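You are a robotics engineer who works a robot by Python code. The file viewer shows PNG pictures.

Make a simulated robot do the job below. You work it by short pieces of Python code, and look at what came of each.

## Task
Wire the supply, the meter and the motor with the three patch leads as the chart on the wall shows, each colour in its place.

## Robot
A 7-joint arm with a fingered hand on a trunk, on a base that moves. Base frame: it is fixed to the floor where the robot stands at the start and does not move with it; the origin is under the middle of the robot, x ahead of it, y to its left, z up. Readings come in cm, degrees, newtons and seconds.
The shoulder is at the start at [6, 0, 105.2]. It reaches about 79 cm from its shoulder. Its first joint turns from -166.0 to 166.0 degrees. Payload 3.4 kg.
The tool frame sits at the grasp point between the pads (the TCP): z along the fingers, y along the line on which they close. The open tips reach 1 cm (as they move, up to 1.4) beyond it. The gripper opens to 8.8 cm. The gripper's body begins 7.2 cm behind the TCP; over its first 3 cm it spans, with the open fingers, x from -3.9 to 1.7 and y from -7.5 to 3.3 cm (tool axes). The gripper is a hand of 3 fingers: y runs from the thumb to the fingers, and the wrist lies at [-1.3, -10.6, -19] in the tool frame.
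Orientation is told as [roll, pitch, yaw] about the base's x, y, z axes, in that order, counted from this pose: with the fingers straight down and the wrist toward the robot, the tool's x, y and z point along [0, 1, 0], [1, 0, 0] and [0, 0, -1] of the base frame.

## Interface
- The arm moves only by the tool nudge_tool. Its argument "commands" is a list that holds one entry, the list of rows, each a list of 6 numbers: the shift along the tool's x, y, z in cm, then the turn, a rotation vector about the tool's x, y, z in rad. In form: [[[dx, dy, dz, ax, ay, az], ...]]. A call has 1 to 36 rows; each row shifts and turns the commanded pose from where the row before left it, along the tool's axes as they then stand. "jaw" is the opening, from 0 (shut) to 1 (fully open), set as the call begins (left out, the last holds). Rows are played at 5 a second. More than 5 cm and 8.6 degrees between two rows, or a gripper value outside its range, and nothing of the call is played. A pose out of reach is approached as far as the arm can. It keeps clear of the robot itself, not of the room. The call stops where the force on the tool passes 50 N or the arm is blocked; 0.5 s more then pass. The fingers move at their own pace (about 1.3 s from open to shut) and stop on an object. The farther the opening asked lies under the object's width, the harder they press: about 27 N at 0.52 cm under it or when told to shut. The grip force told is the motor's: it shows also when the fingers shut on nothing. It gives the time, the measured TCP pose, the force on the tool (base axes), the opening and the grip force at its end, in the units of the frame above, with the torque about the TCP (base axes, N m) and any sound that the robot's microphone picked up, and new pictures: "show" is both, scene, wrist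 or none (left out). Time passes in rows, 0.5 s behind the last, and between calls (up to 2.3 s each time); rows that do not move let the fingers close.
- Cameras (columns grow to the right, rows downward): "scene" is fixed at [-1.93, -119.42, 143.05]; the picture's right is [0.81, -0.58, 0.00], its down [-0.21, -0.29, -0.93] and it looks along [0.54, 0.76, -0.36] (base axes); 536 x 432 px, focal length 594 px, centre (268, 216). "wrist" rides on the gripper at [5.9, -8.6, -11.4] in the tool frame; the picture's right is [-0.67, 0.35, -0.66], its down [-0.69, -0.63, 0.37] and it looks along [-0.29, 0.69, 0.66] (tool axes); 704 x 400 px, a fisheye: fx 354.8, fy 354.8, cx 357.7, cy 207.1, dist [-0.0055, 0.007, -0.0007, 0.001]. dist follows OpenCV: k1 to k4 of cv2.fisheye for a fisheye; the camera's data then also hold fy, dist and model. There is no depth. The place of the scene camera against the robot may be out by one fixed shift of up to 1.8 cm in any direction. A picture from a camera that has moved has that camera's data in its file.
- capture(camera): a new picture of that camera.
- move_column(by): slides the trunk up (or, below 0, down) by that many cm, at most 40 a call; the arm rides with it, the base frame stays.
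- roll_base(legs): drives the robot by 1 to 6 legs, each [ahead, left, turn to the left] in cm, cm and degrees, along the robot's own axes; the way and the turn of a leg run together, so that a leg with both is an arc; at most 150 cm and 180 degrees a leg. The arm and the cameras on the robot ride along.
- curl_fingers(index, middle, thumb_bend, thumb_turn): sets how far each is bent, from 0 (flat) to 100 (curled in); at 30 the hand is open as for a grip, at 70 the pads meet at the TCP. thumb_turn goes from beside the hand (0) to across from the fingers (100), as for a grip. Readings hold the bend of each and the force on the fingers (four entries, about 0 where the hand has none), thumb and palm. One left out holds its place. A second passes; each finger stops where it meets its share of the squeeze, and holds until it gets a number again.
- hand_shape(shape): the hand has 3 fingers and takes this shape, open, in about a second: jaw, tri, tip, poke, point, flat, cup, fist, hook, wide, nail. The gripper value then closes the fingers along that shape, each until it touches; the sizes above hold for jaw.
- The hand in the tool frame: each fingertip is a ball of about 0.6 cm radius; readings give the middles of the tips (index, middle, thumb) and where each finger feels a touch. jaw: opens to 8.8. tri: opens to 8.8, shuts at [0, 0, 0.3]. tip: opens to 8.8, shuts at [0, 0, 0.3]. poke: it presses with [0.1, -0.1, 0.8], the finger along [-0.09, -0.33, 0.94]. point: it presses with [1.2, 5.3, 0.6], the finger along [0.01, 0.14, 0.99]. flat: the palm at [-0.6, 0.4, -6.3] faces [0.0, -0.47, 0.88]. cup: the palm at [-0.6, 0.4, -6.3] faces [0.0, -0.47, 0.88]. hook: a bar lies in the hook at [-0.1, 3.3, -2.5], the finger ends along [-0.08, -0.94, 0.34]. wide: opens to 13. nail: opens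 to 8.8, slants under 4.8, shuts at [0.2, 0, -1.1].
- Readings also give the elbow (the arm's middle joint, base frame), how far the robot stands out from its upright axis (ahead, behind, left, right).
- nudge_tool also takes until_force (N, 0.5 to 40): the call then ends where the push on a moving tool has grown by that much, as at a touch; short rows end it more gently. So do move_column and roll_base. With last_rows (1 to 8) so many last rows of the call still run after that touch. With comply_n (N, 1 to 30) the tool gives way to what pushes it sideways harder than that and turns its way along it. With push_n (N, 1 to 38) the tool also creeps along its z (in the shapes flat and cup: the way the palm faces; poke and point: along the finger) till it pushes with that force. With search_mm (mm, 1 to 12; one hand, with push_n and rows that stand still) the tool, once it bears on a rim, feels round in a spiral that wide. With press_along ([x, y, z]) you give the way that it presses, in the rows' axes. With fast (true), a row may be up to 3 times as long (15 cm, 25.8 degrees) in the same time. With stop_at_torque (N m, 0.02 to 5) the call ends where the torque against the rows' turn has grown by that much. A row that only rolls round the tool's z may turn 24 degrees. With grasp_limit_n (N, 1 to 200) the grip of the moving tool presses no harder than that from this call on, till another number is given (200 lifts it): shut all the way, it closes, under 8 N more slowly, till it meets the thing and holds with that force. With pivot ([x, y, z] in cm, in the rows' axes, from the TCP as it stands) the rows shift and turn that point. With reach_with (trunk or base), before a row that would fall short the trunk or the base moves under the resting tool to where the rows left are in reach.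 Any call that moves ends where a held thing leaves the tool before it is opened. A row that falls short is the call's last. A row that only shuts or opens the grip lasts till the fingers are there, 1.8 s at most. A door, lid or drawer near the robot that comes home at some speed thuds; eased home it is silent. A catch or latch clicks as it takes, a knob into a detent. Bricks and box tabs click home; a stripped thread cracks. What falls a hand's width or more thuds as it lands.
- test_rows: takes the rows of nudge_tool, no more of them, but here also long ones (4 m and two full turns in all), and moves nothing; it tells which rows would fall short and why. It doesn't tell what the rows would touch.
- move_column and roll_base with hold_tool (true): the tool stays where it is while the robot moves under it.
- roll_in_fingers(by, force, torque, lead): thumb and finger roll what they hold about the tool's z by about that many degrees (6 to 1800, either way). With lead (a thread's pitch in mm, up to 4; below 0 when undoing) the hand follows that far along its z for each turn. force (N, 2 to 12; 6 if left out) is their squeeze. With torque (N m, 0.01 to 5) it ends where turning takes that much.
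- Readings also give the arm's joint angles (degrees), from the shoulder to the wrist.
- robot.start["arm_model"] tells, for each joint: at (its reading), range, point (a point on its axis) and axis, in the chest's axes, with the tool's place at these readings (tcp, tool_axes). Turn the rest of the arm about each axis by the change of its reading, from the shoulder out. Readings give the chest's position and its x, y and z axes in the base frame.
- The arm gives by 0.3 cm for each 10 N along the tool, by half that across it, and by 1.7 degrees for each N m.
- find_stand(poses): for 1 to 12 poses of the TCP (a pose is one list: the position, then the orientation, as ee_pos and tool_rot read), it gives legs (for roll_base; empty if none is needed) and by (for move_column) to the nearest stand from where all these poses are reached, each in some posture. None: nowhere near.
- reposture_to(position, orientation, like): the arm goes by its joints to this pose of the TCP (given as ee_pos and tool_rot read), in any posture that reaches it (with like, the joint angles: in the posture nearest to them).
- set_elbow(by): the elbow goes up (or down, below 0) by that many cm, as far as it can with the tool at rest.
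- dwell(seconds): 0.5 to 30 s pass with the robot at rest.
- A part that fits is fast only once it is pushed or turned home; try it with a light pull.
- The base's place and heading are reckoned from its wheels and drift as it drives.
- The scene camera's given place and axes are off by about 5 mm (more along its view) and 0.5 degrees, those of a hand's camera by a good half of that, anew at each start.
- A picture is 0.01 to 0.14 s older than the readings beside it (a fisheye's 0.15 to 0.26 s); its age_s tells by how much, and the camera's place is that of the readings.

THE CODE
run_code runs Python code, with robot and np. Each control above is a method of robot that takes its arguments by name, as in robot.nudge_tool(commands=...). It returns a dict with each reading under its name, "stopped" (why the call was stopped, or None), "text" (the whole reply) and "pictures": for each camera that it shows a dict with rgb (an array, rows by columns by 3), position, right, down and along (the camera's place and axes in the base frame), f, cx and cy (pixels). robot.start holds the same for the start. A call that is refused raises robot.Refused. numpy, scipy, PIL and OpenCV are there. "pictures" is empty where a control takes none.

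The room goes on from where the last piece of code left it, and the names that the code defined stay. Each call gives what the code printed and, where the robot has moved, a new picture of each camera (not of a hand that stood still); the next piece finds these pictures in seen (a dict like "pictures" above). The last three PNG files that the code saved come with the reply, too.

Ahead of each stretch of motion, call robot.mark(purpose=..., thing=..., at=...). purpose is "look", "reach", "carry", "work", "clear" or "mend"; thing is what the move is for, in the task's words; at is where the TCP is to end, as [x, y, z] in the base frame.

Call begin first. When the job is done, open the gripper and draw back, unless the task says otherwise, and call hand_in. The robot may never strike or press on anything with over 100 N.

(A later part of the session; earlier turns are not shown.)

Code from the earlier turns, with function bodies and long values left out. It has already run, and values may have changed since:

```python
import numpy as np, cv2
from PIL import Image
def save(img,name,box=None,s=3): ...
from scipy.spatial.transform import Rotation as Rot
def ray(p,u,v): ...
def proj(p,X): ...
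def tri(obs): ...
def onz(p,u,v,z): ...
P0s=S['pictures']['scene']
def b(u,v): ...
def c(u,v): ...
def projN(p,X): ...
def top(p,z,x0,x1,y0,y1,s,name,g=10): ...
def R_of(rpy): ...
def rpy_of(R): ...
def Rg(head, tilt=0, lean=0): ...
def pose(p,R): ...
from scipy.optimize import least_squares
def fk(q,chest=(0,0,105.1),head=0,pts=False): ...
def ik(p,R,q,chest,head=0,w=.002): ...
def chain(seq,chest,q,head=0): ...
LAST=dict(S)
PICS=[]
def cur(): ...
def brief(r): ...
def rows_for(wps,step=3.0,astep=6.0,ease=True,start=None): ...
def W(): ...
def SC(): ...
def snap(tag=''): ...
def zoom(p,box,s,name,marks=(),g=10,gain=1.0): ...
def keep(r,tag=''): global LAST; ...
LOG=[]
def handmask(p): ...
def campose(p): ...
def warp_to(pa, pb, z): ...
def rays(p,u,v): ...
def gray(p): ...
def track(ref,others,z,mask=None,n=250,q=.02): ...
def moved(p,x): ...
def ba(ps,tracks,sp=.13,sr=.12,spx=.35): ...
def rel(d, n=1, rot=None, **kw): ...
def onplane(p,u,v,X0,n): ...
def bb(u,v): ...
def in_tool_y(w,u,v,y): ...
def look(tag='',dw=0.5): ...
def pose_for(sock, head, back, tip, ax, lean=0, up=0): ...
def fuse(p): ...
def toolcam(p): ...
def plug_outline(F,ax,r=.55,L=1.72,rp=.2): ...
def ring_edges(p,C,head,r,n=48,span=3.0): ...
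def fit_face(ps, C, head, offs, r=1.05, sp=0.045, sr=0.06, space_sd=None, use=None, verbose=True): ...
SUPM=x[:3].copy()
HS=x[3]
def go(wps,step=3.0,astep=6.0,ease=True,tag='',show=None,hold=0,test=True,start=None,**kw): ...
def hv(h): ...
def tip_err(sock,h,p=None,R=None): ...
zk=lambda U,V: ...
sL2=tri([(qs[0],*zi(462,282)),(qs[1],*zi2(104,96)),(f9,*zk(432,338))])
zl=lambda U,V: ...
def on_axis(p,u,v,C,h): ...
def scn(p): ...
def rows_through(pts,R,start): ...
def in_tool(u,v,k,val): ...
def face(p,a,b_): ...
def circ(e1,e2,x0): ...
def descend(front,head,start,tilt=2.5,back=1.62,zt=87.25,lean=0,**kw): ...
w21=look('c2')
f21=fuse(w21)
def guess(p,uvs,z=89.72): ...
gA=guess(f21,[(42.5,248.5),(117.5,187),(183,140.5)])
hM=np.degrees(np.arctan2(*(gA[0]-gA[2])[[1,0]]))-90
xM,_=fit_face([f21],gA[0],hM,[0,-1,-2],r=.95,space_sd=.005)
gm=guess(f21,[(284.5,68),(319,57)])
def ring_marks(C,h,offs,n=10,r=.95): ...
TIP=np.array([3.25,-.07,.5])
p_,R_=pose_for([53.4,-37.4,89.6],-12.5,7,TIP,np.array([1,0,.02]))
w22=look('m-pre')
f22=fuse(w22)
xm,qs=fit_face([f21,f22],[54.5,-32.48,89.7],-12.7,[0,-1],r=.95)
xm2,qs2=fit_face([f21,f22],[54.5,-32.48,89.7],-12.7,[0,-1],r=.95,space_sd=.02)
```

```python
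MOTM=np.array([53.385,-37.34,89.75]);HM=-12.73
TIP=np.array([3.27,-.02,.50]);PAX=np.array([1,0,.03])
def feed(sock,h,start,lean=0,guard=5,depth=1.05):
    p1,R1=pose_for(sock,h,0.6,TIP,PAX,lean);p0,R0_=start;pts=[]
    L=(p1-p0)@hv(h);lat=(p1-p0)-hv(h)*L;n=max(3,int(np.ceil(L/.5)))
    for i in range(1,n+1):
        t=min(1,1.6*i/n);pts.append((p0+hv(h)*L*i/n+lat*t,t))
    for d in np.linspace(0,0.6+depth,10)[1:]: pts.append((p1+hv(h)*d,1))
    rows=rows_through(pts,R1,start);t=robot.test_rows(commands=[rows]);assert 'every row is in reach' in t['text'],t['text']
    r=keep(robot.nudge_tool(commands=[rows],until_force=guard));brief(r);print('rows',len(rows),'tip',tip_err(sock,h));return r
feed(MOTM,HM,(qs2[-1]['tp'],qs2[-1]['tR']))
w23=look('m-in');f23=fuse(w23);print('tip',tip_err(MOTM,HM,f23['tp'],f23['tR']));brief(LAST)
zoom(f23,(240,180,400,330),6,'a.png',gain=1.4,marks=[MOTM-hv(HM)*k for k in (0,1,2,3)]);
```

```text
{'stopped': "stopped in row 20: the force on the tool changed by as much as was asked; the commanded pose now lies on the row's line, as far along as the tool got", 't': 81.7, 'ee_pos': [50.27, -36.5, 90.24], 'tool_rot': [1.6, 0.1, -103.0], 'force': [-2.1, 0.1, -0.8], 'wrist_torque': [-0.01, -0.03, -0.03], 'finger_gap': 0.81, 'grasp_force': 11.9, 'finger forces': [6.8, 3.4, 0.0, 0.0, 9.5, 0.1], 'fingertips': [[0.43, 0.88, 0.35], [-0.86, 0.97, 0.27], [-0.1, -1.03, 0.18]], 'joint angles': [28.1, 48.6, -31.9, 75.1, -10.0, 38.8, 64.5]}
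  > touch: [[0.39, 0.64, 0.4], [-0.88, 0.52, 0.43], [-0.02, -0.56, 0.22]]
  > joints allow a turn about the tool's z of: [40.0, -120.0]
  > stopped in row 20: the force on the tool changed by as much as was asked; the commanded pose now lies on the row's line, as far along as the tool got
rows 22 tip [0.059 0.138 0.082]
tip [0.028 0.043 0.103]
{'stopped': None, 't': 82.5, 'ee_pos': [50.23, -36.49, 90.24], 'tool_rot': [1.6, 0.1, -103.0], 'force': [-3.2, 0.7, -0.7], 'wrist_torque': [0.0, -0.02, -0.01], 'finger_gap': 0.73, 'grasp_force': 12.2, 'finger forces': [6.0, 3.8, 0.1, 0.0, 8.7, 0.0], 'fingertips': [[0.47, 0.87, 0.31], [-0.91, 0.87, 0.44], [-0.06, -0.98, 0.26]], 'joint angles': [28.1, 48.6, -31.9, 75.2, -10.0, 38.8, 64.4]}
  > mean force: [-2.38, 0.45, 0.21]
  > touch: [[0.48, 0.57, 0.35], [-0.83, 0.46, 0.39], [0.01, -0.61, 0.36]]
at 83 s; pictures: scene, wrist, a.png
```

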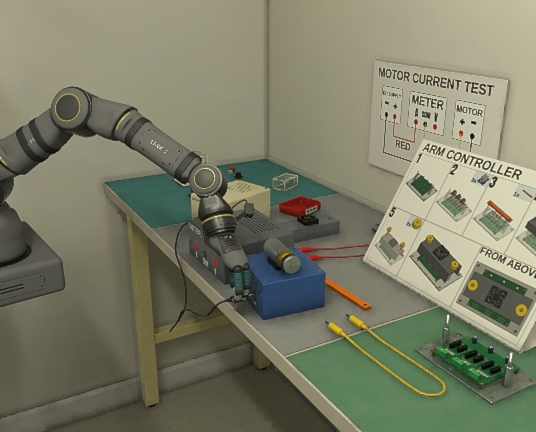

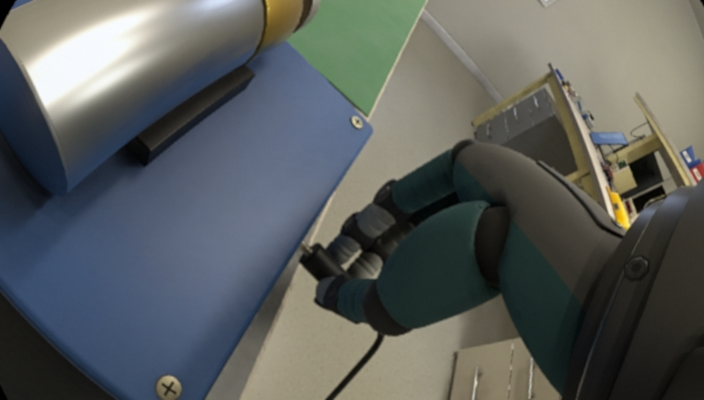

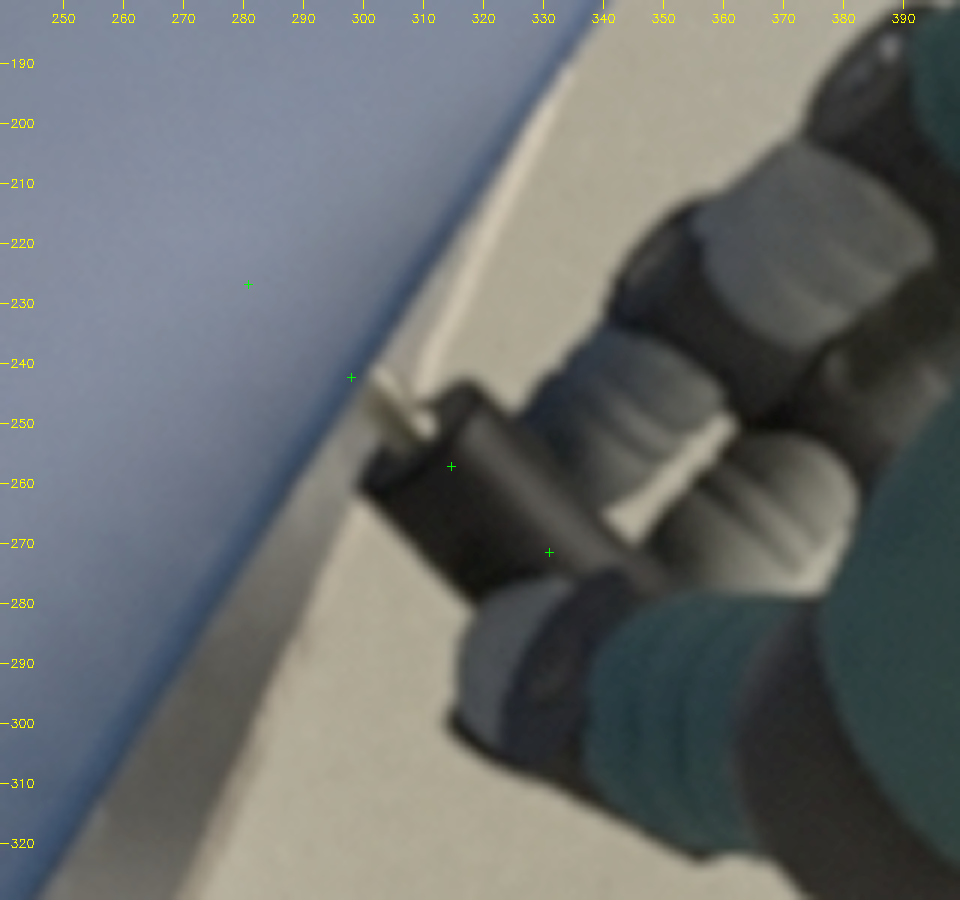

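```python
ims=[]
Z={}
for k,(w,box) in {'21L':(w21,(265,12,295,42)),'21R':(w21,(342,0,372,30)),'23L':(w23,(153,370,183,400)),'23R':(w23,(342,107,372,137)),'22':(w22,(240,0,270,30))}.items():
    Z[k]=zoom(w,box,12,'a.png',gain=1.2);ims.append(np.array(Image.open('a.png')))
Image.fromarray(np.hstack(ims)).save('a.png')
save(keep(robot.capture(camera='scene'))['pictures']['scene']['rgb'],'b.png',(215,270,275,320),16)
```

```text
at 86 s; pictures: a.png, b.png
```

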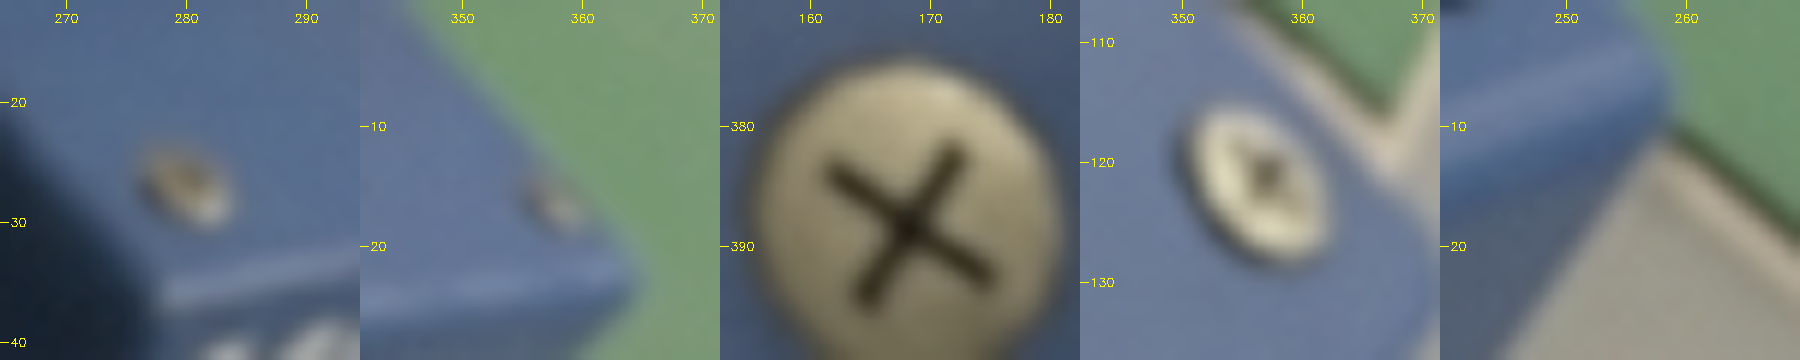

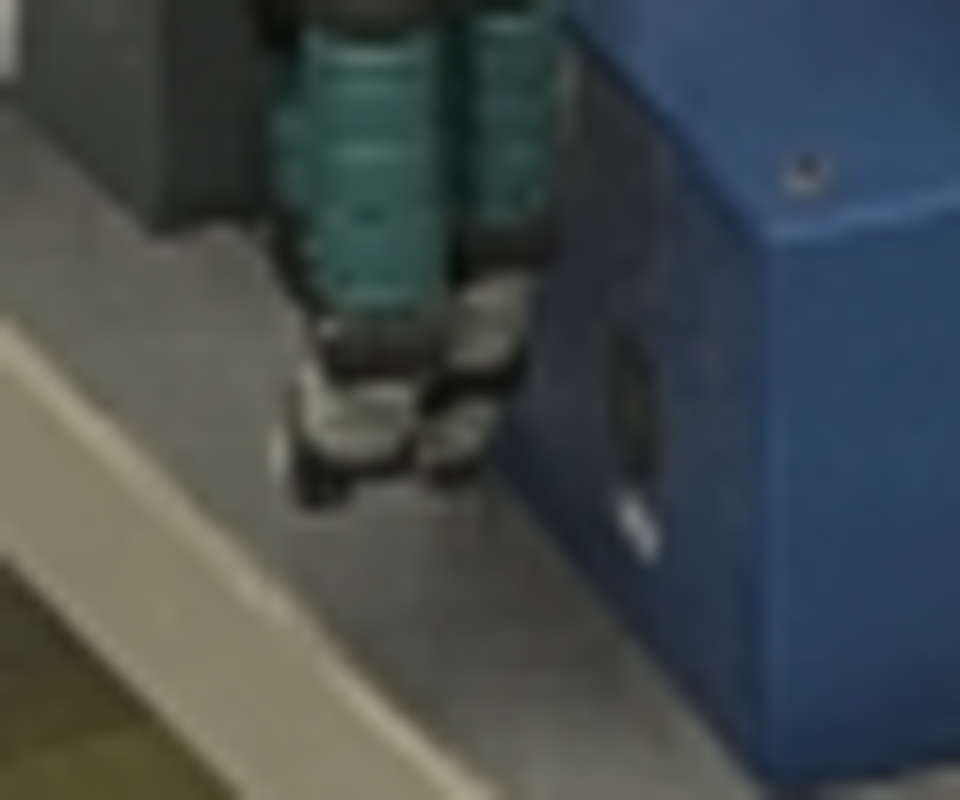

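```python
r=keep(robot.dwell(seconds=.5));brief(r)
w24=snap('lost');s24=keep(robot.capture(camera='scene'))['pictures']['scene']
save(s24['rgb'],'a.png',(60,150,340,432),4);save(w24['rgb'],'b.png',None,2)
```

```text
{'stopped': None, 't': 89.6, 'ee_pos': [50.39, -36.55, 90.28], 'tool_rot': [1.6, 0.1, -102.8], 'force': [0.9, -0.2, -0.1], 'wrist_torque': [-0.01, -0.01, 0.0], 'finger_gap': 0.0, 'grasp_force': 12.0, 'finger forces': [0.0, 0.0, 0.0, 0.0, 0.0, 0.0], 'fingertips': [[0.55, 0.19, 0.27], [-0.88, 0.28, 0.27], [0.0, -0.44, 0.36]], 'joint angles': [28.1, 48.6, -31.9, 75.0, -10.0, 38.8, 64.4]}
  > mean force: [-0.14, 0.06, 0.16]
at 91 s; pictures: scene, wrist, a.png, b.png
```

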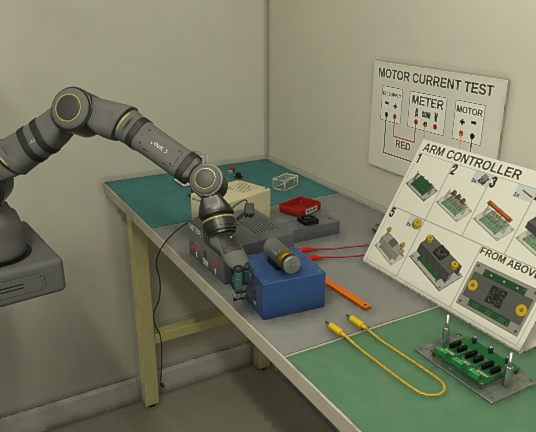

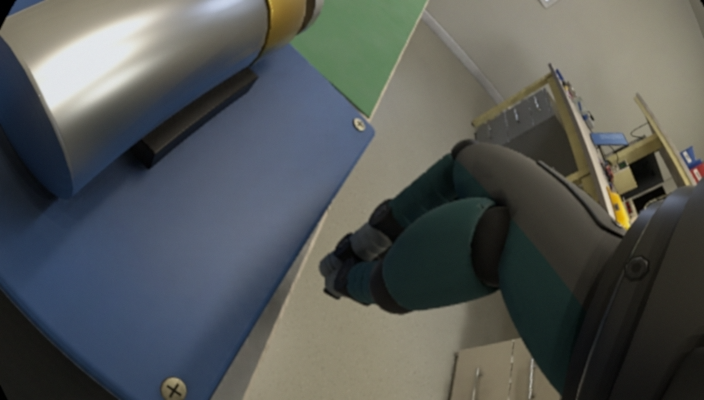

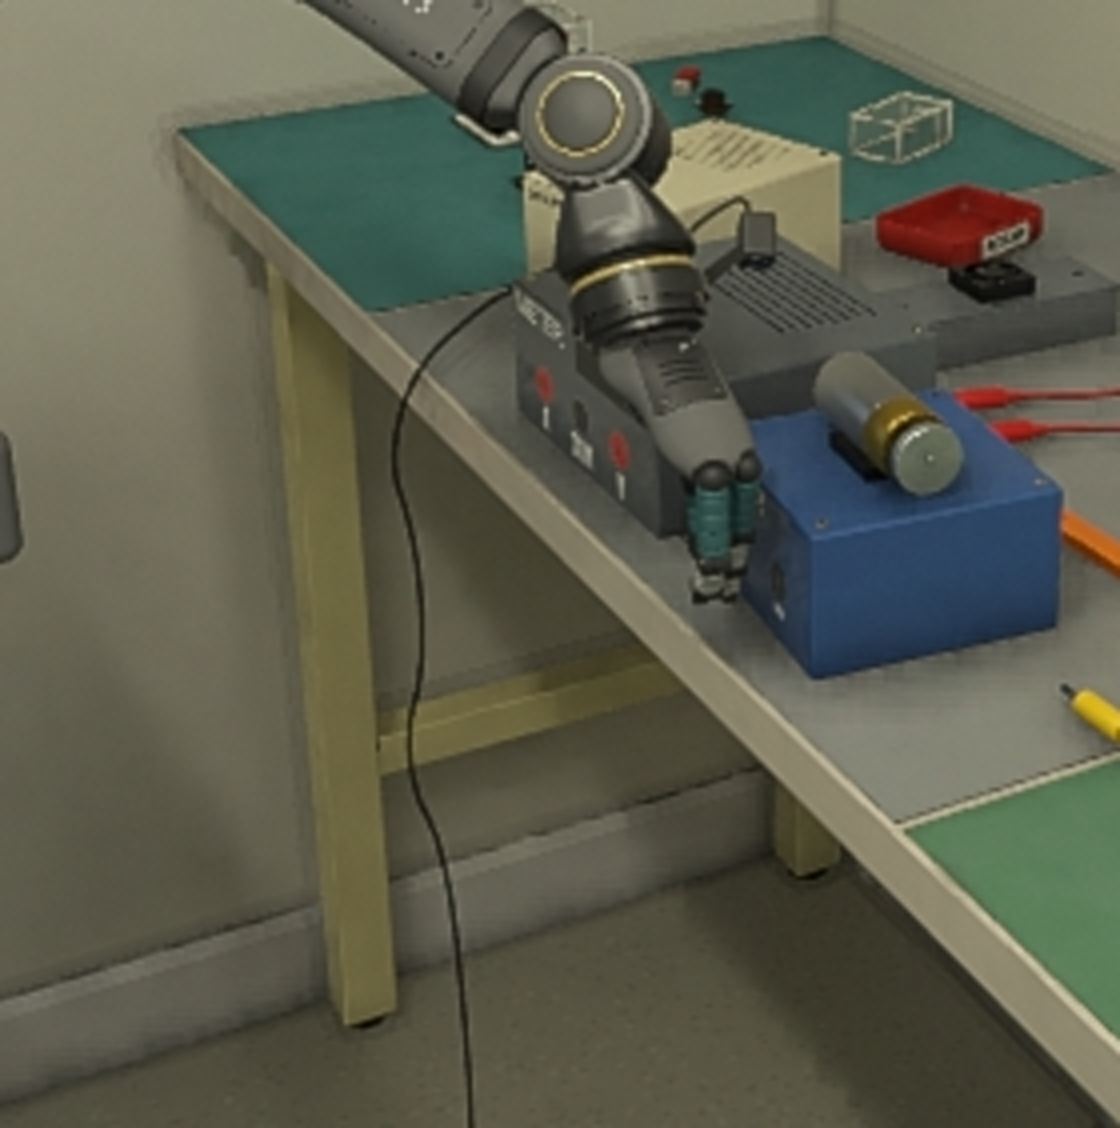

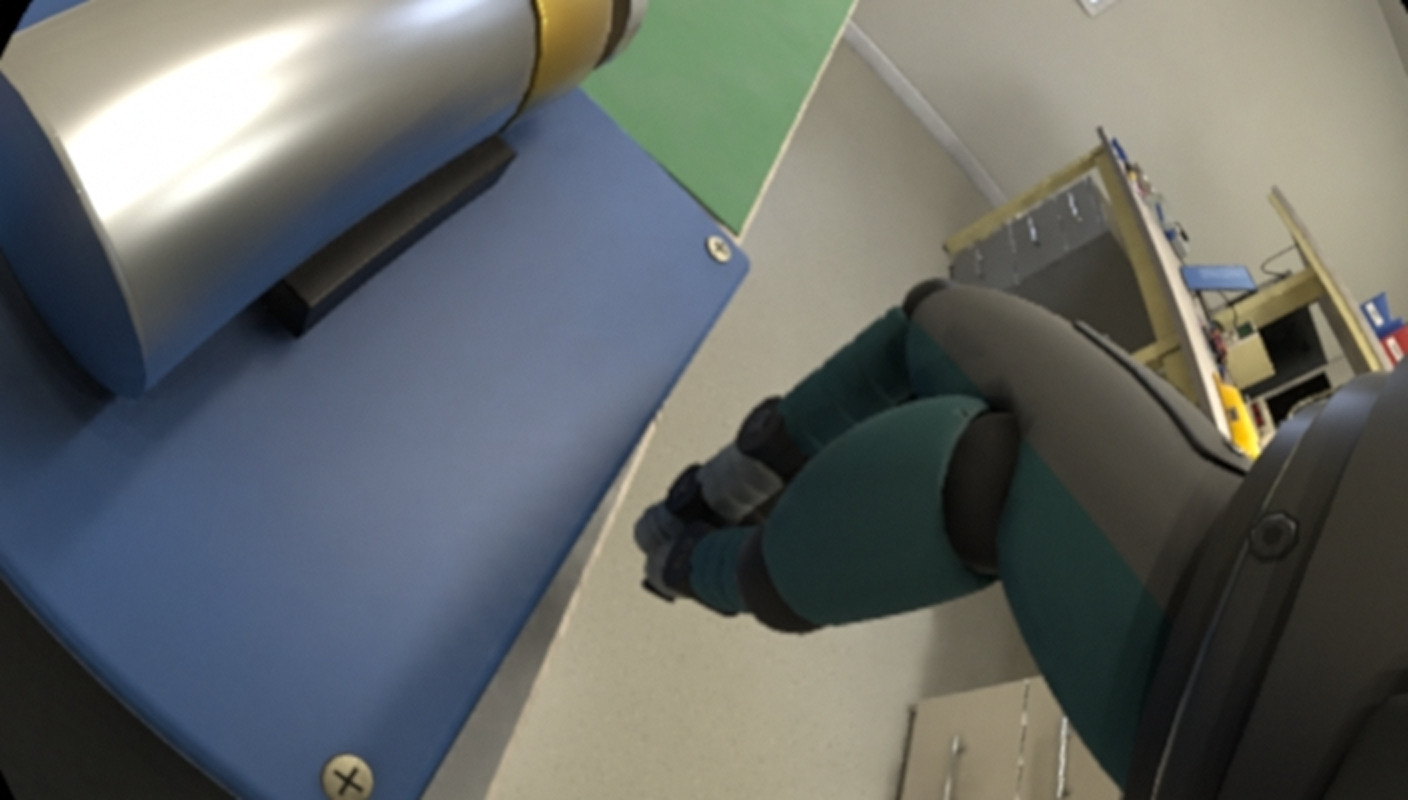

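```python
q21=qs2[0]
L=tri([(q21,*Z['21L'](190,180)),(f23,*Z['23L'](190,229))]);Rr_=tri([(q21,*Z['21R'](195,200)),(f23,*Z['23R'](187,173))])
def rel_face(X,C,h): d=np.array(X)-C;return np.array([d@hv(h),d@hv(h+90),d[2]])
print(L,Rr_,rel_face(L[0],MOTM,HM),rel_face(Rr_[0],MOTM,HM))
for z in (93.9,94.0,94.1,94.2): print(z,rel_face(onz(f23,*Z['23L'](190,229),z),MOTM,HM),rel_face(onz(f23,*Z['23R'](187,173),z),MOTM,HM),'|',rel_face(onz(q21,*Z['21L'](190,180),z),MOTM,HM),rel_face(onz(q21,*Z['21R'](195,200),z),MOTM,HM))
print('supply screws',rel_face(sL2[0],SUPM,HS),rel_face([67.62,-2.88,95.65],SUPM,HS))
print([ (p['tag'],p['cam']) for p in PICS[-14:]])
```

```text
(array([ 56.01, -29.59,  94.09]), [0.03, 0.03]) (array([ 53.56, -40.64,  94.02]), [0.02, 0.02]) [0.853 8.138 4.34 ] [ 0.898 -3.18   4.27 ]
93.9 [0.841 8.145 4.15 ] [ 0.874 -3.391  4.15 ] | [0.982 7.839 4.15 ] [ 0.992 -3.415  4.15 ]
94.0 [0.86 8.15 4.25] [ 0.892 -3.243  4.25 ] | [0.907 7.986 4.25 ] [ 0.917 -3.176  4.25 ]
94.1 [0.88  8.154 4.35 ] [ 0.91  -3.096  4.35 ] | [0.821 8.141 4.35 ] [ 0.833 -2.939  4.35 ]
94.2 [0.899 8.159 4.45 ] [ 0.927 -2.948  4.45 ] | [0.747 8.288 4.45 ] [ 0.761 -2.709  4.45 ]
supply screws [0.915 2.557 5.863] [ 0.917 -7.459  5.903]
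[('b2hi', 'wrist'), ('b2touch', 'wrist'), ('b2grip', 'wrist'), ('c2', 'wrist'), ('b2touch', 'wrist'), ('b2grip', 'wrist'), ('b2lift', 'wrist'), ('c2', 'wrist'), ('', 'scene'), ('m-pre', 'wrist'), ('m-in', 'wrist'), ('', 'scene'), ('lost', 'wrist'), ('', 'scene')]
at 91 s; pictures: none, as the robot has not moved
```

```python
META=xM[:3].copy();HMe=xM[3]
sc_c2=[p for p in PICS if p['cam']=='scene'][-3]
known={'A':META,'V':META-hv(HMe+90)*10,'m+':MOTM+hv(HM+90)*5,'m-':MOTM,'msL':MOTM+hv(HM)*.87+hv(HM+90)*8.15+[0,0,4.31],'msR':MOTM+hv(HM)*.87-hv(HM+90)*3.15+[0,0,4.31],'ssL':sL2[0],'ssR':np.array([67.62,-2.88,95.65])}
avg=dict(P0s);avg['rgb']=((P0s['rgb'].astype(float)+sc_c2['rgb'])/2).astype('u1')
za=zoom(scn(avg),(180,185,280,305),9,'a.png',gain=1.2,marks=list(known.values()))
f=fuse(w21)
mk=[f['tp']+f['tR']@in_tool_y(dict(w21,**{k:f[k] for k in ('tp','tR','position','right','down','along')}),281,226.3,y) for y in (-.3,0,.3)]
zb_=zoom(scn(sc_c2),(150,228,190,258),24,'b.png',gain=1.2,marks=mk+[f['tp']+f['tR']@t for t in w21['tips']])
```

```text
at 91 s; pictures: a.png, b.png
```

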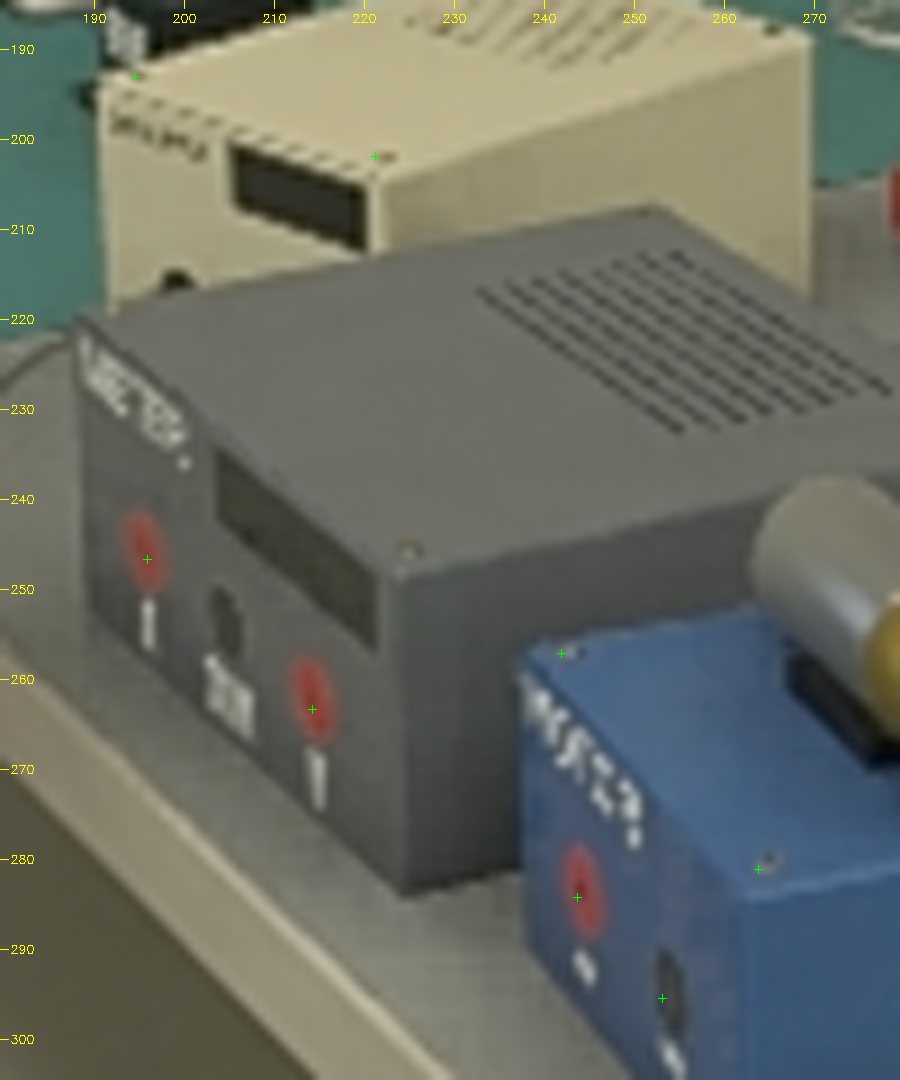

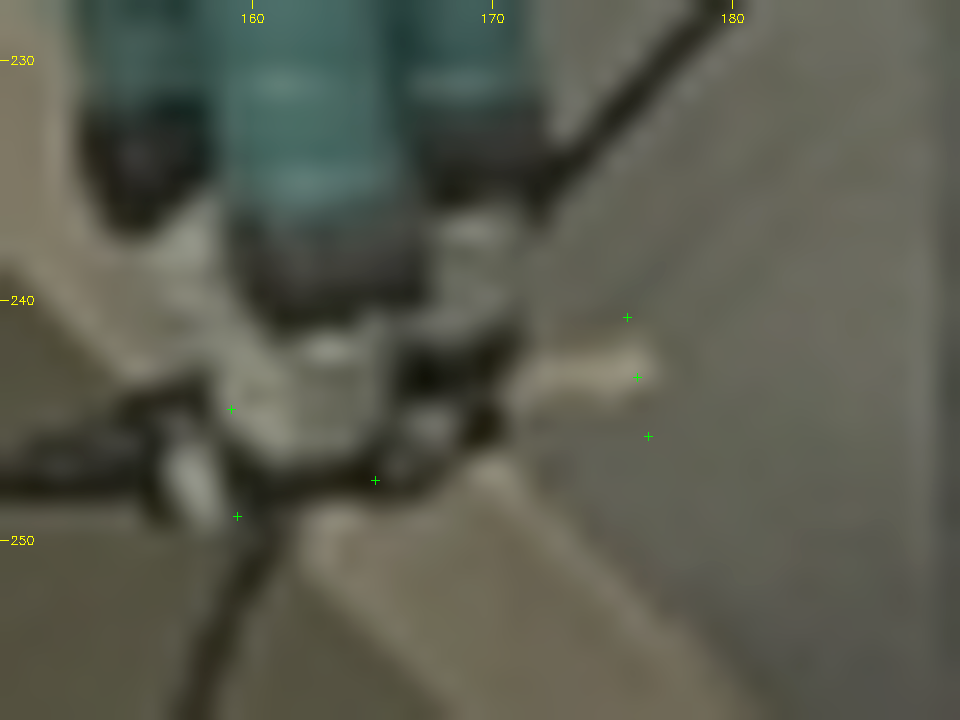

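```python
def redc(p,uv,r=7):
    u,v=int(round(uv[0])),int(round(uv[1]));im=p['rgb'][v-r:v+r+1,u-r:u+r+1].astype(float);w=np.clip(im[...,0]-im[...,1]-10,0,45);V,U=np.mgrid[-r:r+1,-r:r+1];return u+(w*U).sum()/w.sum(),v+(w*V).sum()/w.sum()
obs={'A':redc(avg,za(146,549)),'V':redc(avg,za(313,697)),'m+':redc(avg,za(584,891)),'m-':za(671,993),'msL':za(573,653),'msR':za(768,862),'ssR':za(385,157)}
wt={'A':.25,'V':.25,'m+':.25,'m-':.35,'msL':.5,'msR':.4,'ssR':.5}
K3=[known[k] for k in obs]+[np.array([67.1,43.75,86.8]),np.array([71.85,42.3,86.8])];K2=list(obs.values())+[b(103,243),b(182,235)];KW=[wt[k] for k in obs]+[1,1]
def scam(x,p):
    q=dict(p);D=Rot.from_rotvec(x[3:6]).as_matrix();q['position']=P0s['position']+x[:3]
    for k in('right','down','along'): q[k]=D@P0s[k]
    return q
s=least_squares(lambda x:np.r_[np.concatenate([(proj(scam(x,P0s),X_)-uv)/w_ for X_,uv,w_ in zip(K3,K2,KW)]),x[:3]/1.2,x[3:]/.009],np.zeros(6));XS=s.x;print(XS[:3],np.degrees(XS[3:]),s.fun[:-6].reshape(-1,2)*np.array(KW)[:,None])
def scn(p): return scam(XS,p)
X_,e=tri([(scn(sc_c2),*zb_(655,368)),(f21,281,226.3)]);print(f21['tR'].T@(X_-f21['tp']),e)
```

```text
[-0.826  0.71  -0.717] [ 0.284 -0.951 -0.206] [[ 0.25   0.048]
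 [ 0.146  0.33 ]
 [-0.014 -0.016]
 [-0.188 -0.022]
 [-0.529 -0.732]
 [ 0.056  0.074]
 [-0.801 -0.678]
 [-0.02  -0.436]
 [ 0.529 -0.269]]
[3.245 0.117 0.678] [0.02, 0.02]
at 91 s; pictures: none, as the robot has not moved
```

```python
tc=toolcam(w21)
print('index DIP',in_tool(354,229,0,.65),'PIP',in_tool(393,199,0,.95),'tip',in_tool(341,253,0,.45),'thumb IP',in_tool(337,295,0,0),'MCP',in_tool(385,305,0,0))
def Rh(az,tilt):
    # plug hangs pin down; the fingers come from azimuth az, pointing down by tilt
    a=np.array([0,0,-1.]);u=hv(az);t=np.radians(tilt);x=a*np.cos(t)-u*np.sin(t);z=u*np.cos(t)+a*np.sin(t);return np.stack([x,np.cross(z,x),z],1)
qc=np.array(LAST['joint angles'])
for ch in ([-5,11,58],[0,11,58],[0,11,53],[5,15,58],[0,11,65.1]):
  for az in (-30,-60,-90):
    R=Rh(az,22);q,e=ik(np.array([52,2,19.]),R,[0,80,0,60,0,-30,0],np.array(ch,float));L=fk(q,np.array(ch,float),0,True)
    print(ch,az,q.round(0),'%.2f'%e,'elbow',L[3].round(0),'wrist',L[5].round(0),L[6].round(0))
for az in (-30,-60,-90):
    print(az,robot.find_stand(poses=[pose([52,2,19],Rh(az,22)),pose(np.array([52,2,19])-Rh(az,22)[:,2]*9,Rh(az,22))])['text'])
```

```text
index DIP [ 0.65   2.013 -0.386] PIP [ 0.95   2.278 -3.021] tip [0.45  0.831 0.069] thumb IP [ 0.    -1.371 -0.509] MCP [ 0.   -2.58 -3.74]
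[-5, 11, 58] -30 [-14.  91. -29.  93.  -4. -76. -46.] 0.00 elbow [27. 16. 55.] wrist [32.  1. 27.] [38.  2. 25.]
[-5, 11, 58] -60 [-23.  87. -21.  90.  36. -57. -60.] 0.00 elbow [26. 20. 56.] wrist [34. 12. 27.] [41.  9. 25.]
[-5, 11, 58] -90 [  -5.   90.    9.   67.   62.  -69. -101.] 0.00 elbow [27. 14. 54.] wrist [41. 19. 27.] [46. 14. 25.]
[0, 11, 58] -30 [-17.  92. -29. 103.  -1. -85. -46.] 0.00 elbow [31. 17. 54.] wrist [32.  1. 27.] [38.  2. 25.]
[0, 11, 58] -60 [-26.  86. -20. 101.  36. -65. -56.] 0.00 elbow [30. 21. 57.] wrist [34. 12. 27.] [41.  9. 25.]
[0, 11, 58] -90 [ -9.  85.   4.  83.  64. -71. -90.] 0.00 elbow [32. 15. 57.] wrist [41. 19. 27.] [46. 14. 25.]
[0, 11, 53] -30 [-19.  82. -32. 112.  -5. -85. -45.] 0.00 elbow [31. 18. 54.] wrist [32.  1. 27.] [38.  2. 25.]
[0, 11, 53] -60 [-30.  77. -24. 111.  35. -62. -53.] 0.00 elbow [29. 23. 56.] wrist [34. 12. 27.] [41.  9. 25.]
[0, 11, 53] -90 [-11.  74.   2.  93.  66. -69. -90.] 0.00 elbow [32. 16. 57.] wrist [41. 19. 27.] [46. 14. 25.]
[5, 15, 58] -30 [-14.  96. -32. 107.  -2. -95. -43.] 0.00 elbow [36. 19. 52.] wrist [32.  1. 27.] [38.  2. 25.]
[5, 15, 58] -60 [-24.  88. -22. 110.  32. -73. -47.] 0.00 elbow [35. 25. 56.] wrist [34. 12. 27.] [41.  9. 25.]
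[5, 15, 58] -90 [-12.  82.  -3.  96.  62. -69. -76.] 0.00 elbow [37. 20. 58.] wrist [41. 19. 27.] [46. 14. 25.]
[0, 11, 65.1] -30 [-13. 105. -26.  85.   2. -81. -49.] 0.00 elbow [30. 15. 55.] wrist [32.  1. 27.] [38.  2. 25.]
[0, 11, 65.1] -60 [-19. 100. -15.  84.  37. -66. -62.] 0.00 elbow [30. 18. 58.] wrist [34. 12. 27.] [41.  9. 25.]
[0, 11, 65.1] -90 [ -6. 103.   9.  63.  59. -72. -94.] 0.00 elbow [31. 14. 56.] wrist [41. 19. 27.] [46. 14. 25.]
-30 legs: [[-15.0, 0.0, 0.0]]
by: -50.0
-60 legs: [[-7.5, 0.0, 0.0]]
by: -40.0
-90 legs: []
by: -40.0
at 95 s; pictures: scene, wrist
```

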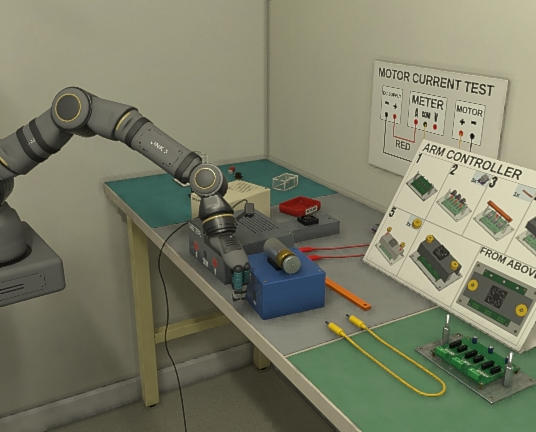

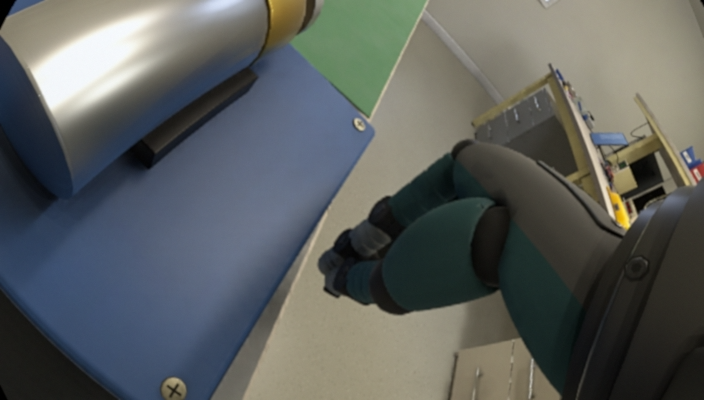

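```python
def simulate(wps,q,chest,start=None,every=4):
    p,R=start if start is not None else fk(q,np.array(chest,float))
    rows=rows_for(wps,start=(p,R));q=np.array(q,float)
    for i,r_ in enumerate(rows):
        p=p+R@np.array(r_[:3]);R=R@Rot.from_rotvec(r_[3:]).as_matrix();qn,e=ik(p,R,q,np.array(chest,float),w=.004);dq=abs(qn-q).max();q=qn
        if i%every==0 or i==len(rows)-1 or e>.1 or dq>15:
            L=fk(q,np.array(chest,float),0,True);print(i,p.round(0),q.round(0),'e %.2f dq %.0f'%(e,dq),'elb',L[3].round(0),'wr',L[5].round(0))
    return q
for az,ch in ((0,[-4,5,65.1]),(15,[-2,0,65.1]),(15,[-4,0,57])):
    print(az,ch);R=Rh(az,3);P=np.array([52,2,19.])
    simulate([(P-R[:,2]*9,R),(P,R)],qc,ch)
    print(robot.find_stand(poses=[pose(P,R),pose(P-R[:,2]*9,R)])['text'])
```

```text
0 [-4, 5, 65.1]
0 [ 34. -42.  49.] [ 27.  48. -32.  76.  -9.  40.  66.] e 0.00 dq 1 elb [20. -7. 80.] wr [ 35. -32.  69.]
4 [ 34. -32.  43.] [ 23.  49. -28.  84.  -1.  49.  78.] e 0.00 dq 3 elb [21. -5. 80.] wr [ 37. -27.  64.]
8 [ 35. -22.  37.] [ 25.  52. -20.  89.  13.  54.  86.] e 0.00 dq 4 elb [22. -6. 79.] wr [ 37. -24.  58.]
12 [ 35. -14.  32.] [ 31.  58. -11.  91.  27.  55.  90.] e 0.00 dq 4 elb [22. -8. 76.] wr [ 35. -23.  52.]
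16 [36. -7. 27.] [39. 68. -2. 92. 42. 54. 90.] e 0.00 dq 3 elb [ 22. -11.  72.] wr [ 32. -21.  44.]
20 [38. -3. 24.] [48. 81.  7. 89. 54. 55. 88.] e 0.00 dq 4 elb [ 20. -14.  66.] wr [ 29. -18.  36.]
24 [40.  1. 21.] [55. 96. 14. 83. 65. 58. 86.] e 0.00 dq 4 elb [ 17. -15.  59.] wr [ 26. -14.  29.]
28 [42.  2. 20.] [ 59. 112.  21.  74.  73.  64.  88.] e 0.00 dq 4 elb [ 15. -14.  52.] wr [ 24. -10.  23.]
32 [51.  2. 19.] [ 38. 118.  18.  50.  93.  71. 102.] e 0.02 dq 13 elb [20. -7. 50.] wr [32. -9. 21.]
33 [52.  2. 19.] [ 29. 118.   9.  45. 106.  75. 105.] e 0.04 dq 13 elb [21. -5. 50.] wr [33. -9. 21.]
legs: [[-15.0, -7.5, 0.0], [0.0, 0.0, -15.0]]
by: -50.0
15 [-2, 0, 65.1]
0 [ 36. -47.  49.] [ 28.  49. -32.  76.  -9.  40.  66.] e 0.00 dq 1 elb [ 22. -12.  80.] wr [ 37. -37.  69.]
4 [ 36. -38.  42.] [ 25.  52. -27.  79.  -1.  52.  76.] e 0.00 dq 3 elb [ 24. -11.  79.] wr [ 39. -34.  64.]
8 [ 37. -29.  36.] [ 28.  58. -20.  79.  11.  61.  85.] e 0.00 dq 3 elb [ 25. -12.  76.] wr [ 40. -32.  57.]
12 [ 37. -21.  31.] [ 33.  66. -12.  78.  24.  66.  91.] e 0.00 dq 3 elb [ 25. -14.  73.] wr [ 39. -31.  50.]
16 [ 38. -14.  26.] [39. 77. -4. 76. 37. 68. 95.] e 0.00 dq 3 elb [ 24. -17.  68.] wr [ 36. -29.  42.]
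20 [40. -8. 23.] [45. 89.  4. 74. 48. 69. 97.] e 0.00 dq 3 elb [ 23. -18.  62.] wr [ 33. -26.  34.]
24 [42. -3. 20.] [ 51. 103.  12.  70.  58.  70.  97.] e 0.00 dq 4 elb [ 20. -19.  56.] wr [ 30. -21.  26.]
28 [45.  1. 19.] [ 51. 116.  21.  62.  66.  71. 100.] e 0.00 dq 3 elb [ 19. -16.  51.] wr [ 29. -15.  22.]
30 [51.  2. 19.] [ 29. 118.   9.  45.  91.  79. 108.] e 0.06 dq 22 elb [ 23. -10.  50.] wr [ 35. -13.  21.]
31 [52.  2. 19.] [ 23. 118.   1.  43. 103.  81. 110.] e 0.29 dq 12 elb [24. -8. 50.] wr [ 36. -13.  22.]
legs: [[-7.5, -7.5, 0.0], [0.0, 0.0, -30.0]]
by: -50.0
15 [-4, 0, 57]
0 [ 34. -47.  42.] [ 28.  49. -32.  76.  -9.  40.  65.] e 0.00 dq 1 elb [ 20. -12.  72.] wr [ 35. -37.  61.]
4 [ 34. -38.  37.] [ 25.  49. -28.  79.  -1.  55.  76.] e 0.00 dq 3 elb [ 21. -11.  72.] wr [ 37. -34.  58.]
8 [ 35. -29.  32.] [ 27.  53. -22.  80.  11.  65.  85.] e 0.00 dq 3 elb [ 22. -11.  70.] wr [ 38. -32.  53.]
12 [ 36. -21.  28.] [ 31.  58. -15.  82.  24.  70.  92.] e 0.00 dq 3 elb [ 22. -13.  68.] wr [ 37. -31.  47.]
16 [ 37. -14.  25.] [36. 65. -7. 85. 38. 72. 96.] e 0.00 dq 4 elb [ 22. -15.  65.] wr [ 35. -29.  40.]
20 [39. -8. 22.] [42. 73.  1. 87. 52. 71. 97.] e 0.00 dq 4 elb [ 21. -17.  61.] wr [ 32. -26.  33.]
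24 [41. -3. 20.] [47. 85. 10. 88. 66. 71. 96.] e 0.00 dq 3 elb [ 20. -19.  56.] wr [ 29. -21.  26.]
28 [45.  1. 19.] [48. 96. 19. 84. 77. 70. 96.] e 0.00 dq 3 elb [ 20. -18.  51.] wr [ 30. -15.  22.]
31 [52.  2. 19.] [ 40. 101.  23.  68.  78.  67. 106.] e 0.00 dq 3 elb [ 22. -15.  49.] wr [ 36. -13.  21.]
legs: [[-7.5, -7.5, 0.0], [0.0, 0.0, -30.0]]
by: -50.0
at 102 s; pictures: scene, wrist
```

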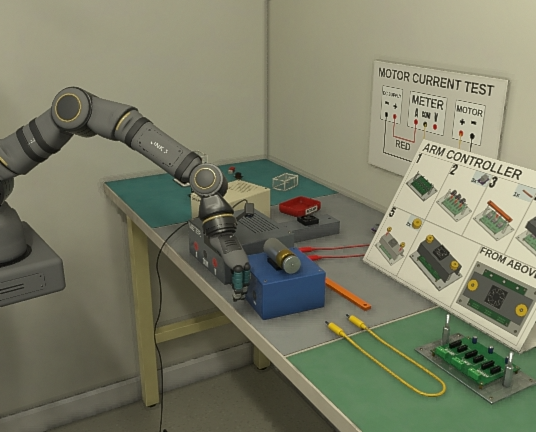

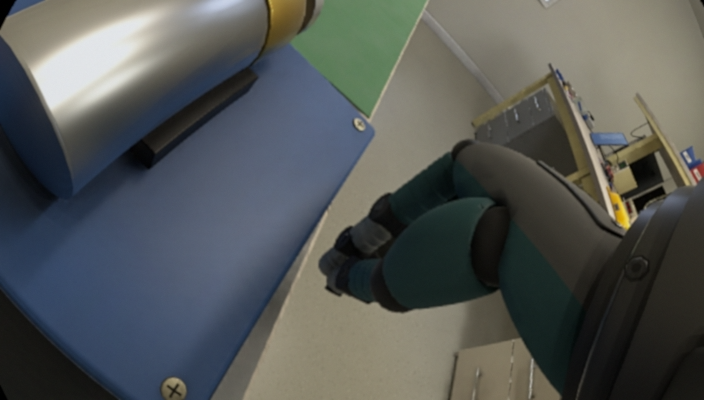

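```python
robot.mark(purpose='mend',thing='black lead, second plug (hanging)',at=[52,2,22])
r=keep(robot.roll_base(legs=[[-16,-11,0]]));brief(r)
r=keep(robot.move_column(by=-40));brief(r);print(r['text'])
R=Rh(22,3);P=np.array([52,2,25.])
print(robot.test_rows(commands=[rows_for([(P-R[:,2]*13,R)])])['text'])
```

```text
{'stopped': None, 't': 104.6, 'ee_pos': [34.42, -47.52, 90.29], 'tool_rot': [1.6, 0.1, -102.7], 'force': [0.5, -0.2, -0.3], 'wrist_torque': [-0.01, -0.01, -0.02], 'finger_gap': 0.0, 'grasp_force': 11.9, 'finger forces': [0.1, 0.0, 0.1, 0.0, 0.0, 0.0], 'fingertips': [[0.51, 0.18, 0.3], [-0.88, 0.28, 0.27], [-0.2, -0.04, 0.25]], 'joint angles': [28.1, 48.6, -31.9, 75.0, -10.0, 38.8, 64.4]}
{'stopped': None, 't': 110.4, 'ee_pos': [34.45, -47.65, 50.41], 'tool_rot': [1.6, 0.1, -102.7], 'force': [0.4, 0.3, -0.2], 'wrist_torque': [0.04, 0.0, 0.03], 'finger_gap': 0.0, 'grasp_force': 12.5, 'finger forces': [0.1, 0.0, 0.0, 0.0, 0.0, 0.0], 'fingertips': [[0.51, 0.18, 0.3], [-0.88, 0.28, 0.27], [-0.2, -0.04, 0.25]], 'joint angles': [28.0, 48.8, -32.1, 75.0, -9.7, 38.7, 64.2]}
t: 110.4
ee_pos: [34.45, -47.65, 50.41]
tool_rot: [1.6, 0.1, -102.7]
force: [0.4, 0.3, -0.2]
wrist_torque: [0.04, 0.0, 0.03]
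finger_gap: 0.0
grasp_force: 12.5
shape: jaw
bend: [70.0, 71.0, 70.0, 100.0]
finger forces: [0.1, 0.0, 0.0, 0.0, 0.0, 0.0]
fingertips: [[0.51, 0.18, 0.3], [-0.88, 0.28, 0.27], [-0.2, -0.04, 0.25]]
joint angles: [28.0, 48.8, -32.1, 75.0, -9.7, 38.7, 64.2]
elbow: [20.28, -11.91, 80.27]
trunk travel left (down, up): [-12.6, 46.4]
robot x, y, heading: [-4.33, -0.34, 0.4]
stands out: [47.7, 26.6, 26.6, 51.3]
chest position: [-3.82, -0.11, 65.42]
chest axes: [[1.0, 0.0053, 0.0002], [-0.0053, 1.0, 0.0002], [-0.0002, -0.0002, 1.0]]
every row is in reach
fingertips at the last pose, as now bent (base frame): [[40.1, -2.6, 25.0], [40.2, -2.5, 26.4], [40.2, -2.9, 25.8]]
at 111 s; pictures: scene, wrist
```

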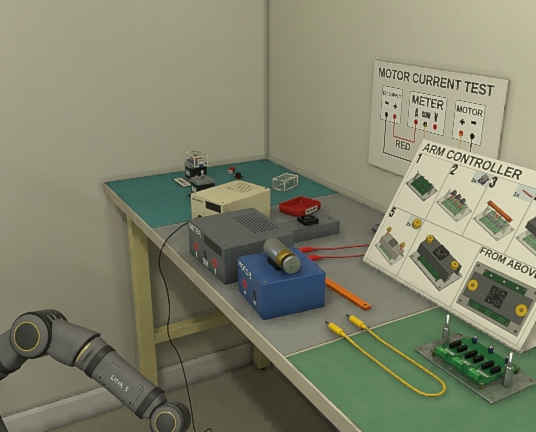

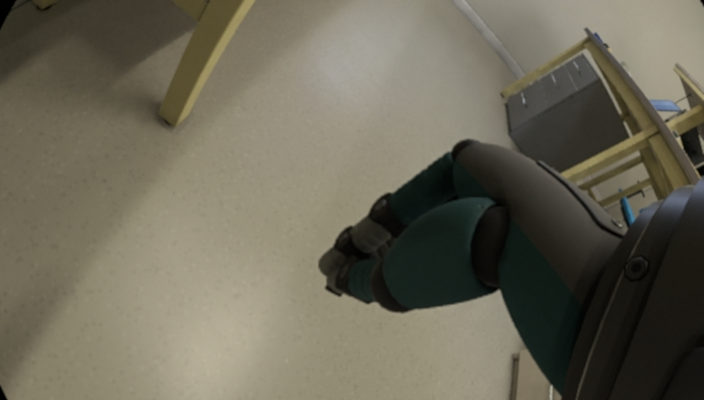

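```python
R=Rh(22,3);P=np.array([52.5,2,25.])
go([(P-R[:,2]*14,R)],jaw=0.5)
keep(robot.dwell(seconds=15))
sw=[]
for i in range(6):
    keep(robot.dwell(seconds=.5));sw.append(snap('hang'))
Image.fromarray(np.vstack([np.hstack([s_['rgb'] for s_ in sw[:2]]),np.hstack([s_['rgb'] for s_ in sw[2:4]]),np.hstack([s_['rgb'] for s_ in sw[4:]])])).save('a.png')
```

```text
{'stopped': None, 't': 120.5, 'ee_pos': [39.53, -3.25, 25.63], 'tool_rot': [-86.9, -0.1, 111.9], 'force': [-0.7, 0.5, -0.1], 'wrist_torque': [0.02, 0.03, -0.01], 'finger_gap': 4.36, 'grasp_force': 0.0, 'finger forces': [0.1, 0.0, 0.0, 0.0, 0.0, 0.0], 'fingertips': [[0.54, 2.77, 0.4], [-0.95, 2.74, 0.32], [-0.04, -2.95, 0.33]], 'joint angles': [51.4, 98.8, 10.5, 77.6, 67.1, 79.2, 99.1]}
  > joints allow a turn about the tool's z of: [30.0, -60.0]
at 139 s; pictures: scene, wrist, a.png
```

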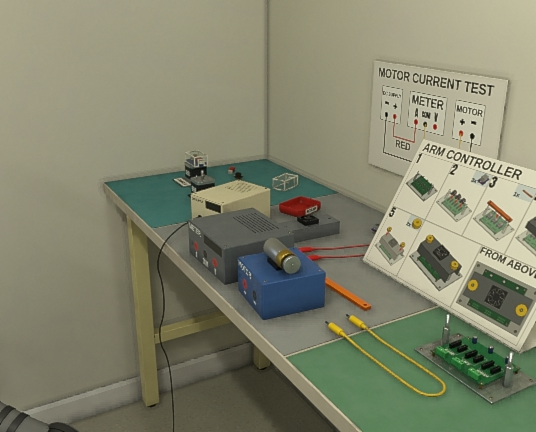

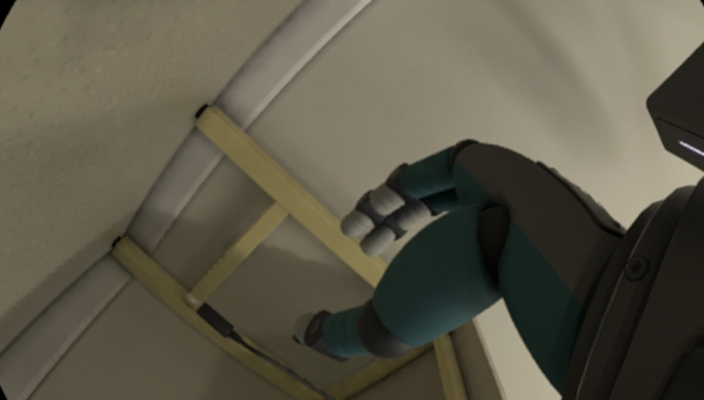

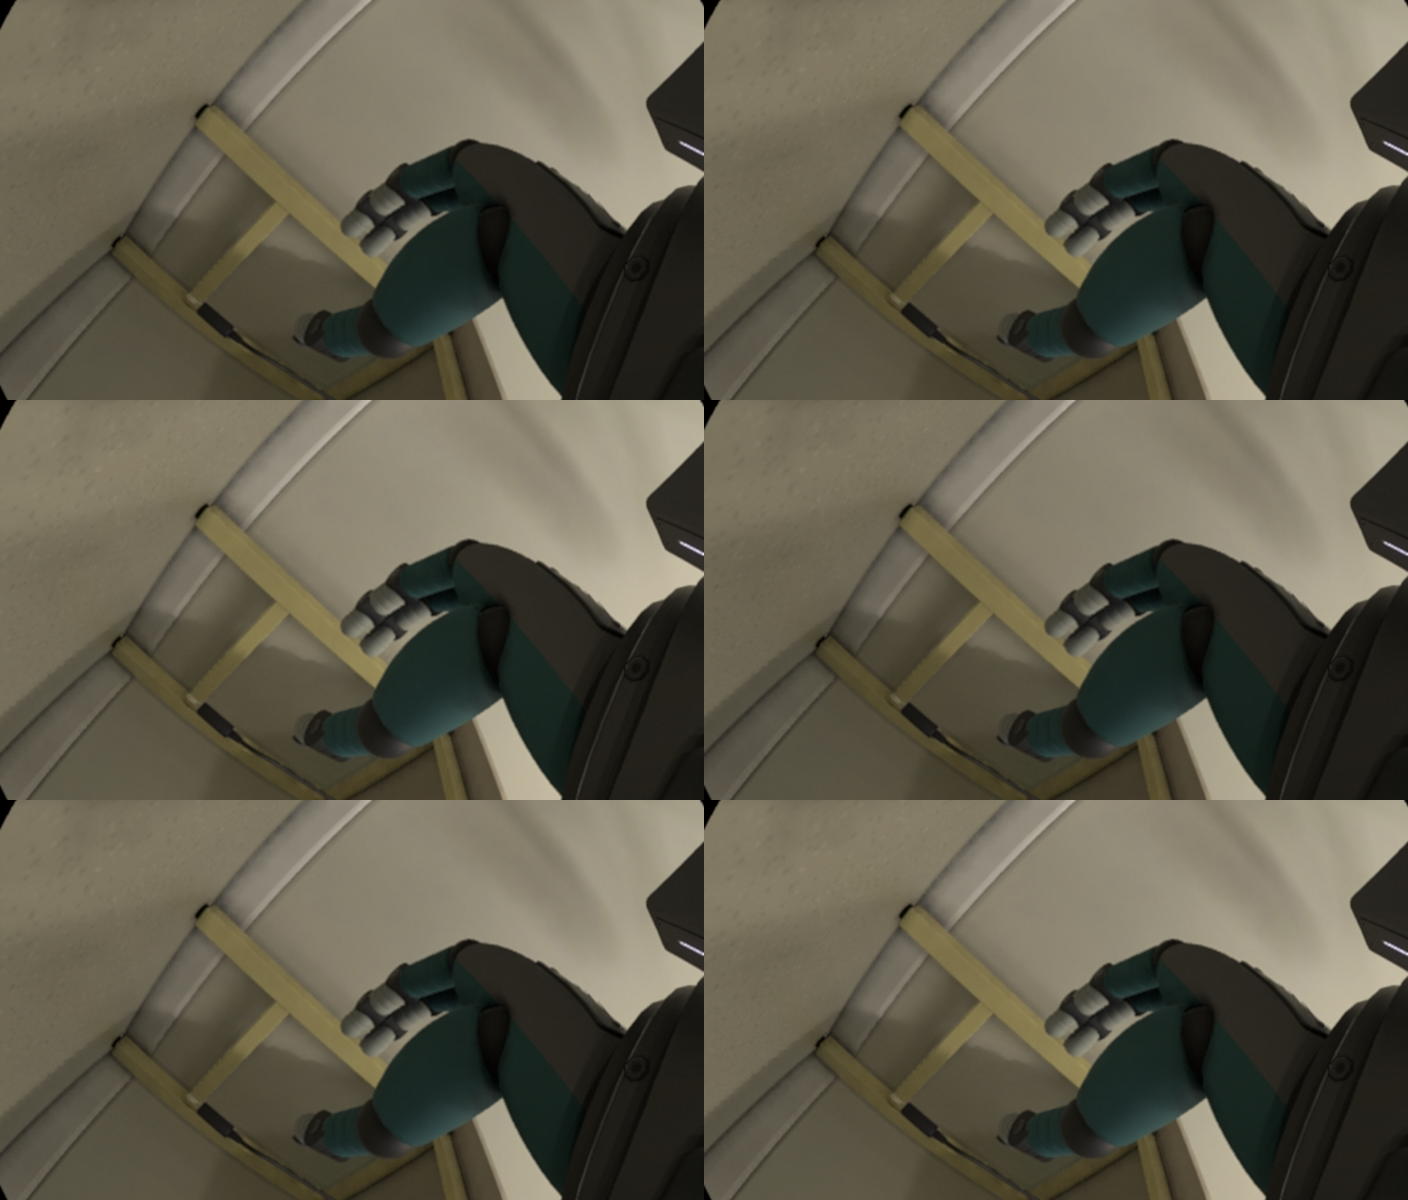

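```python
wh=fuse(sw[-1]);ims=[]
for s_ in (sw[-2],sw[-1]):
    zh=zoom(s_,(175,285,265,365),10,'a.png',gain=1.9);ims.append(np.array(Image.open('a.png')))
Image.fromarray(np.hstack(ims)).save('a.png')
```

```text
at 139 s; pictures: a.png
```

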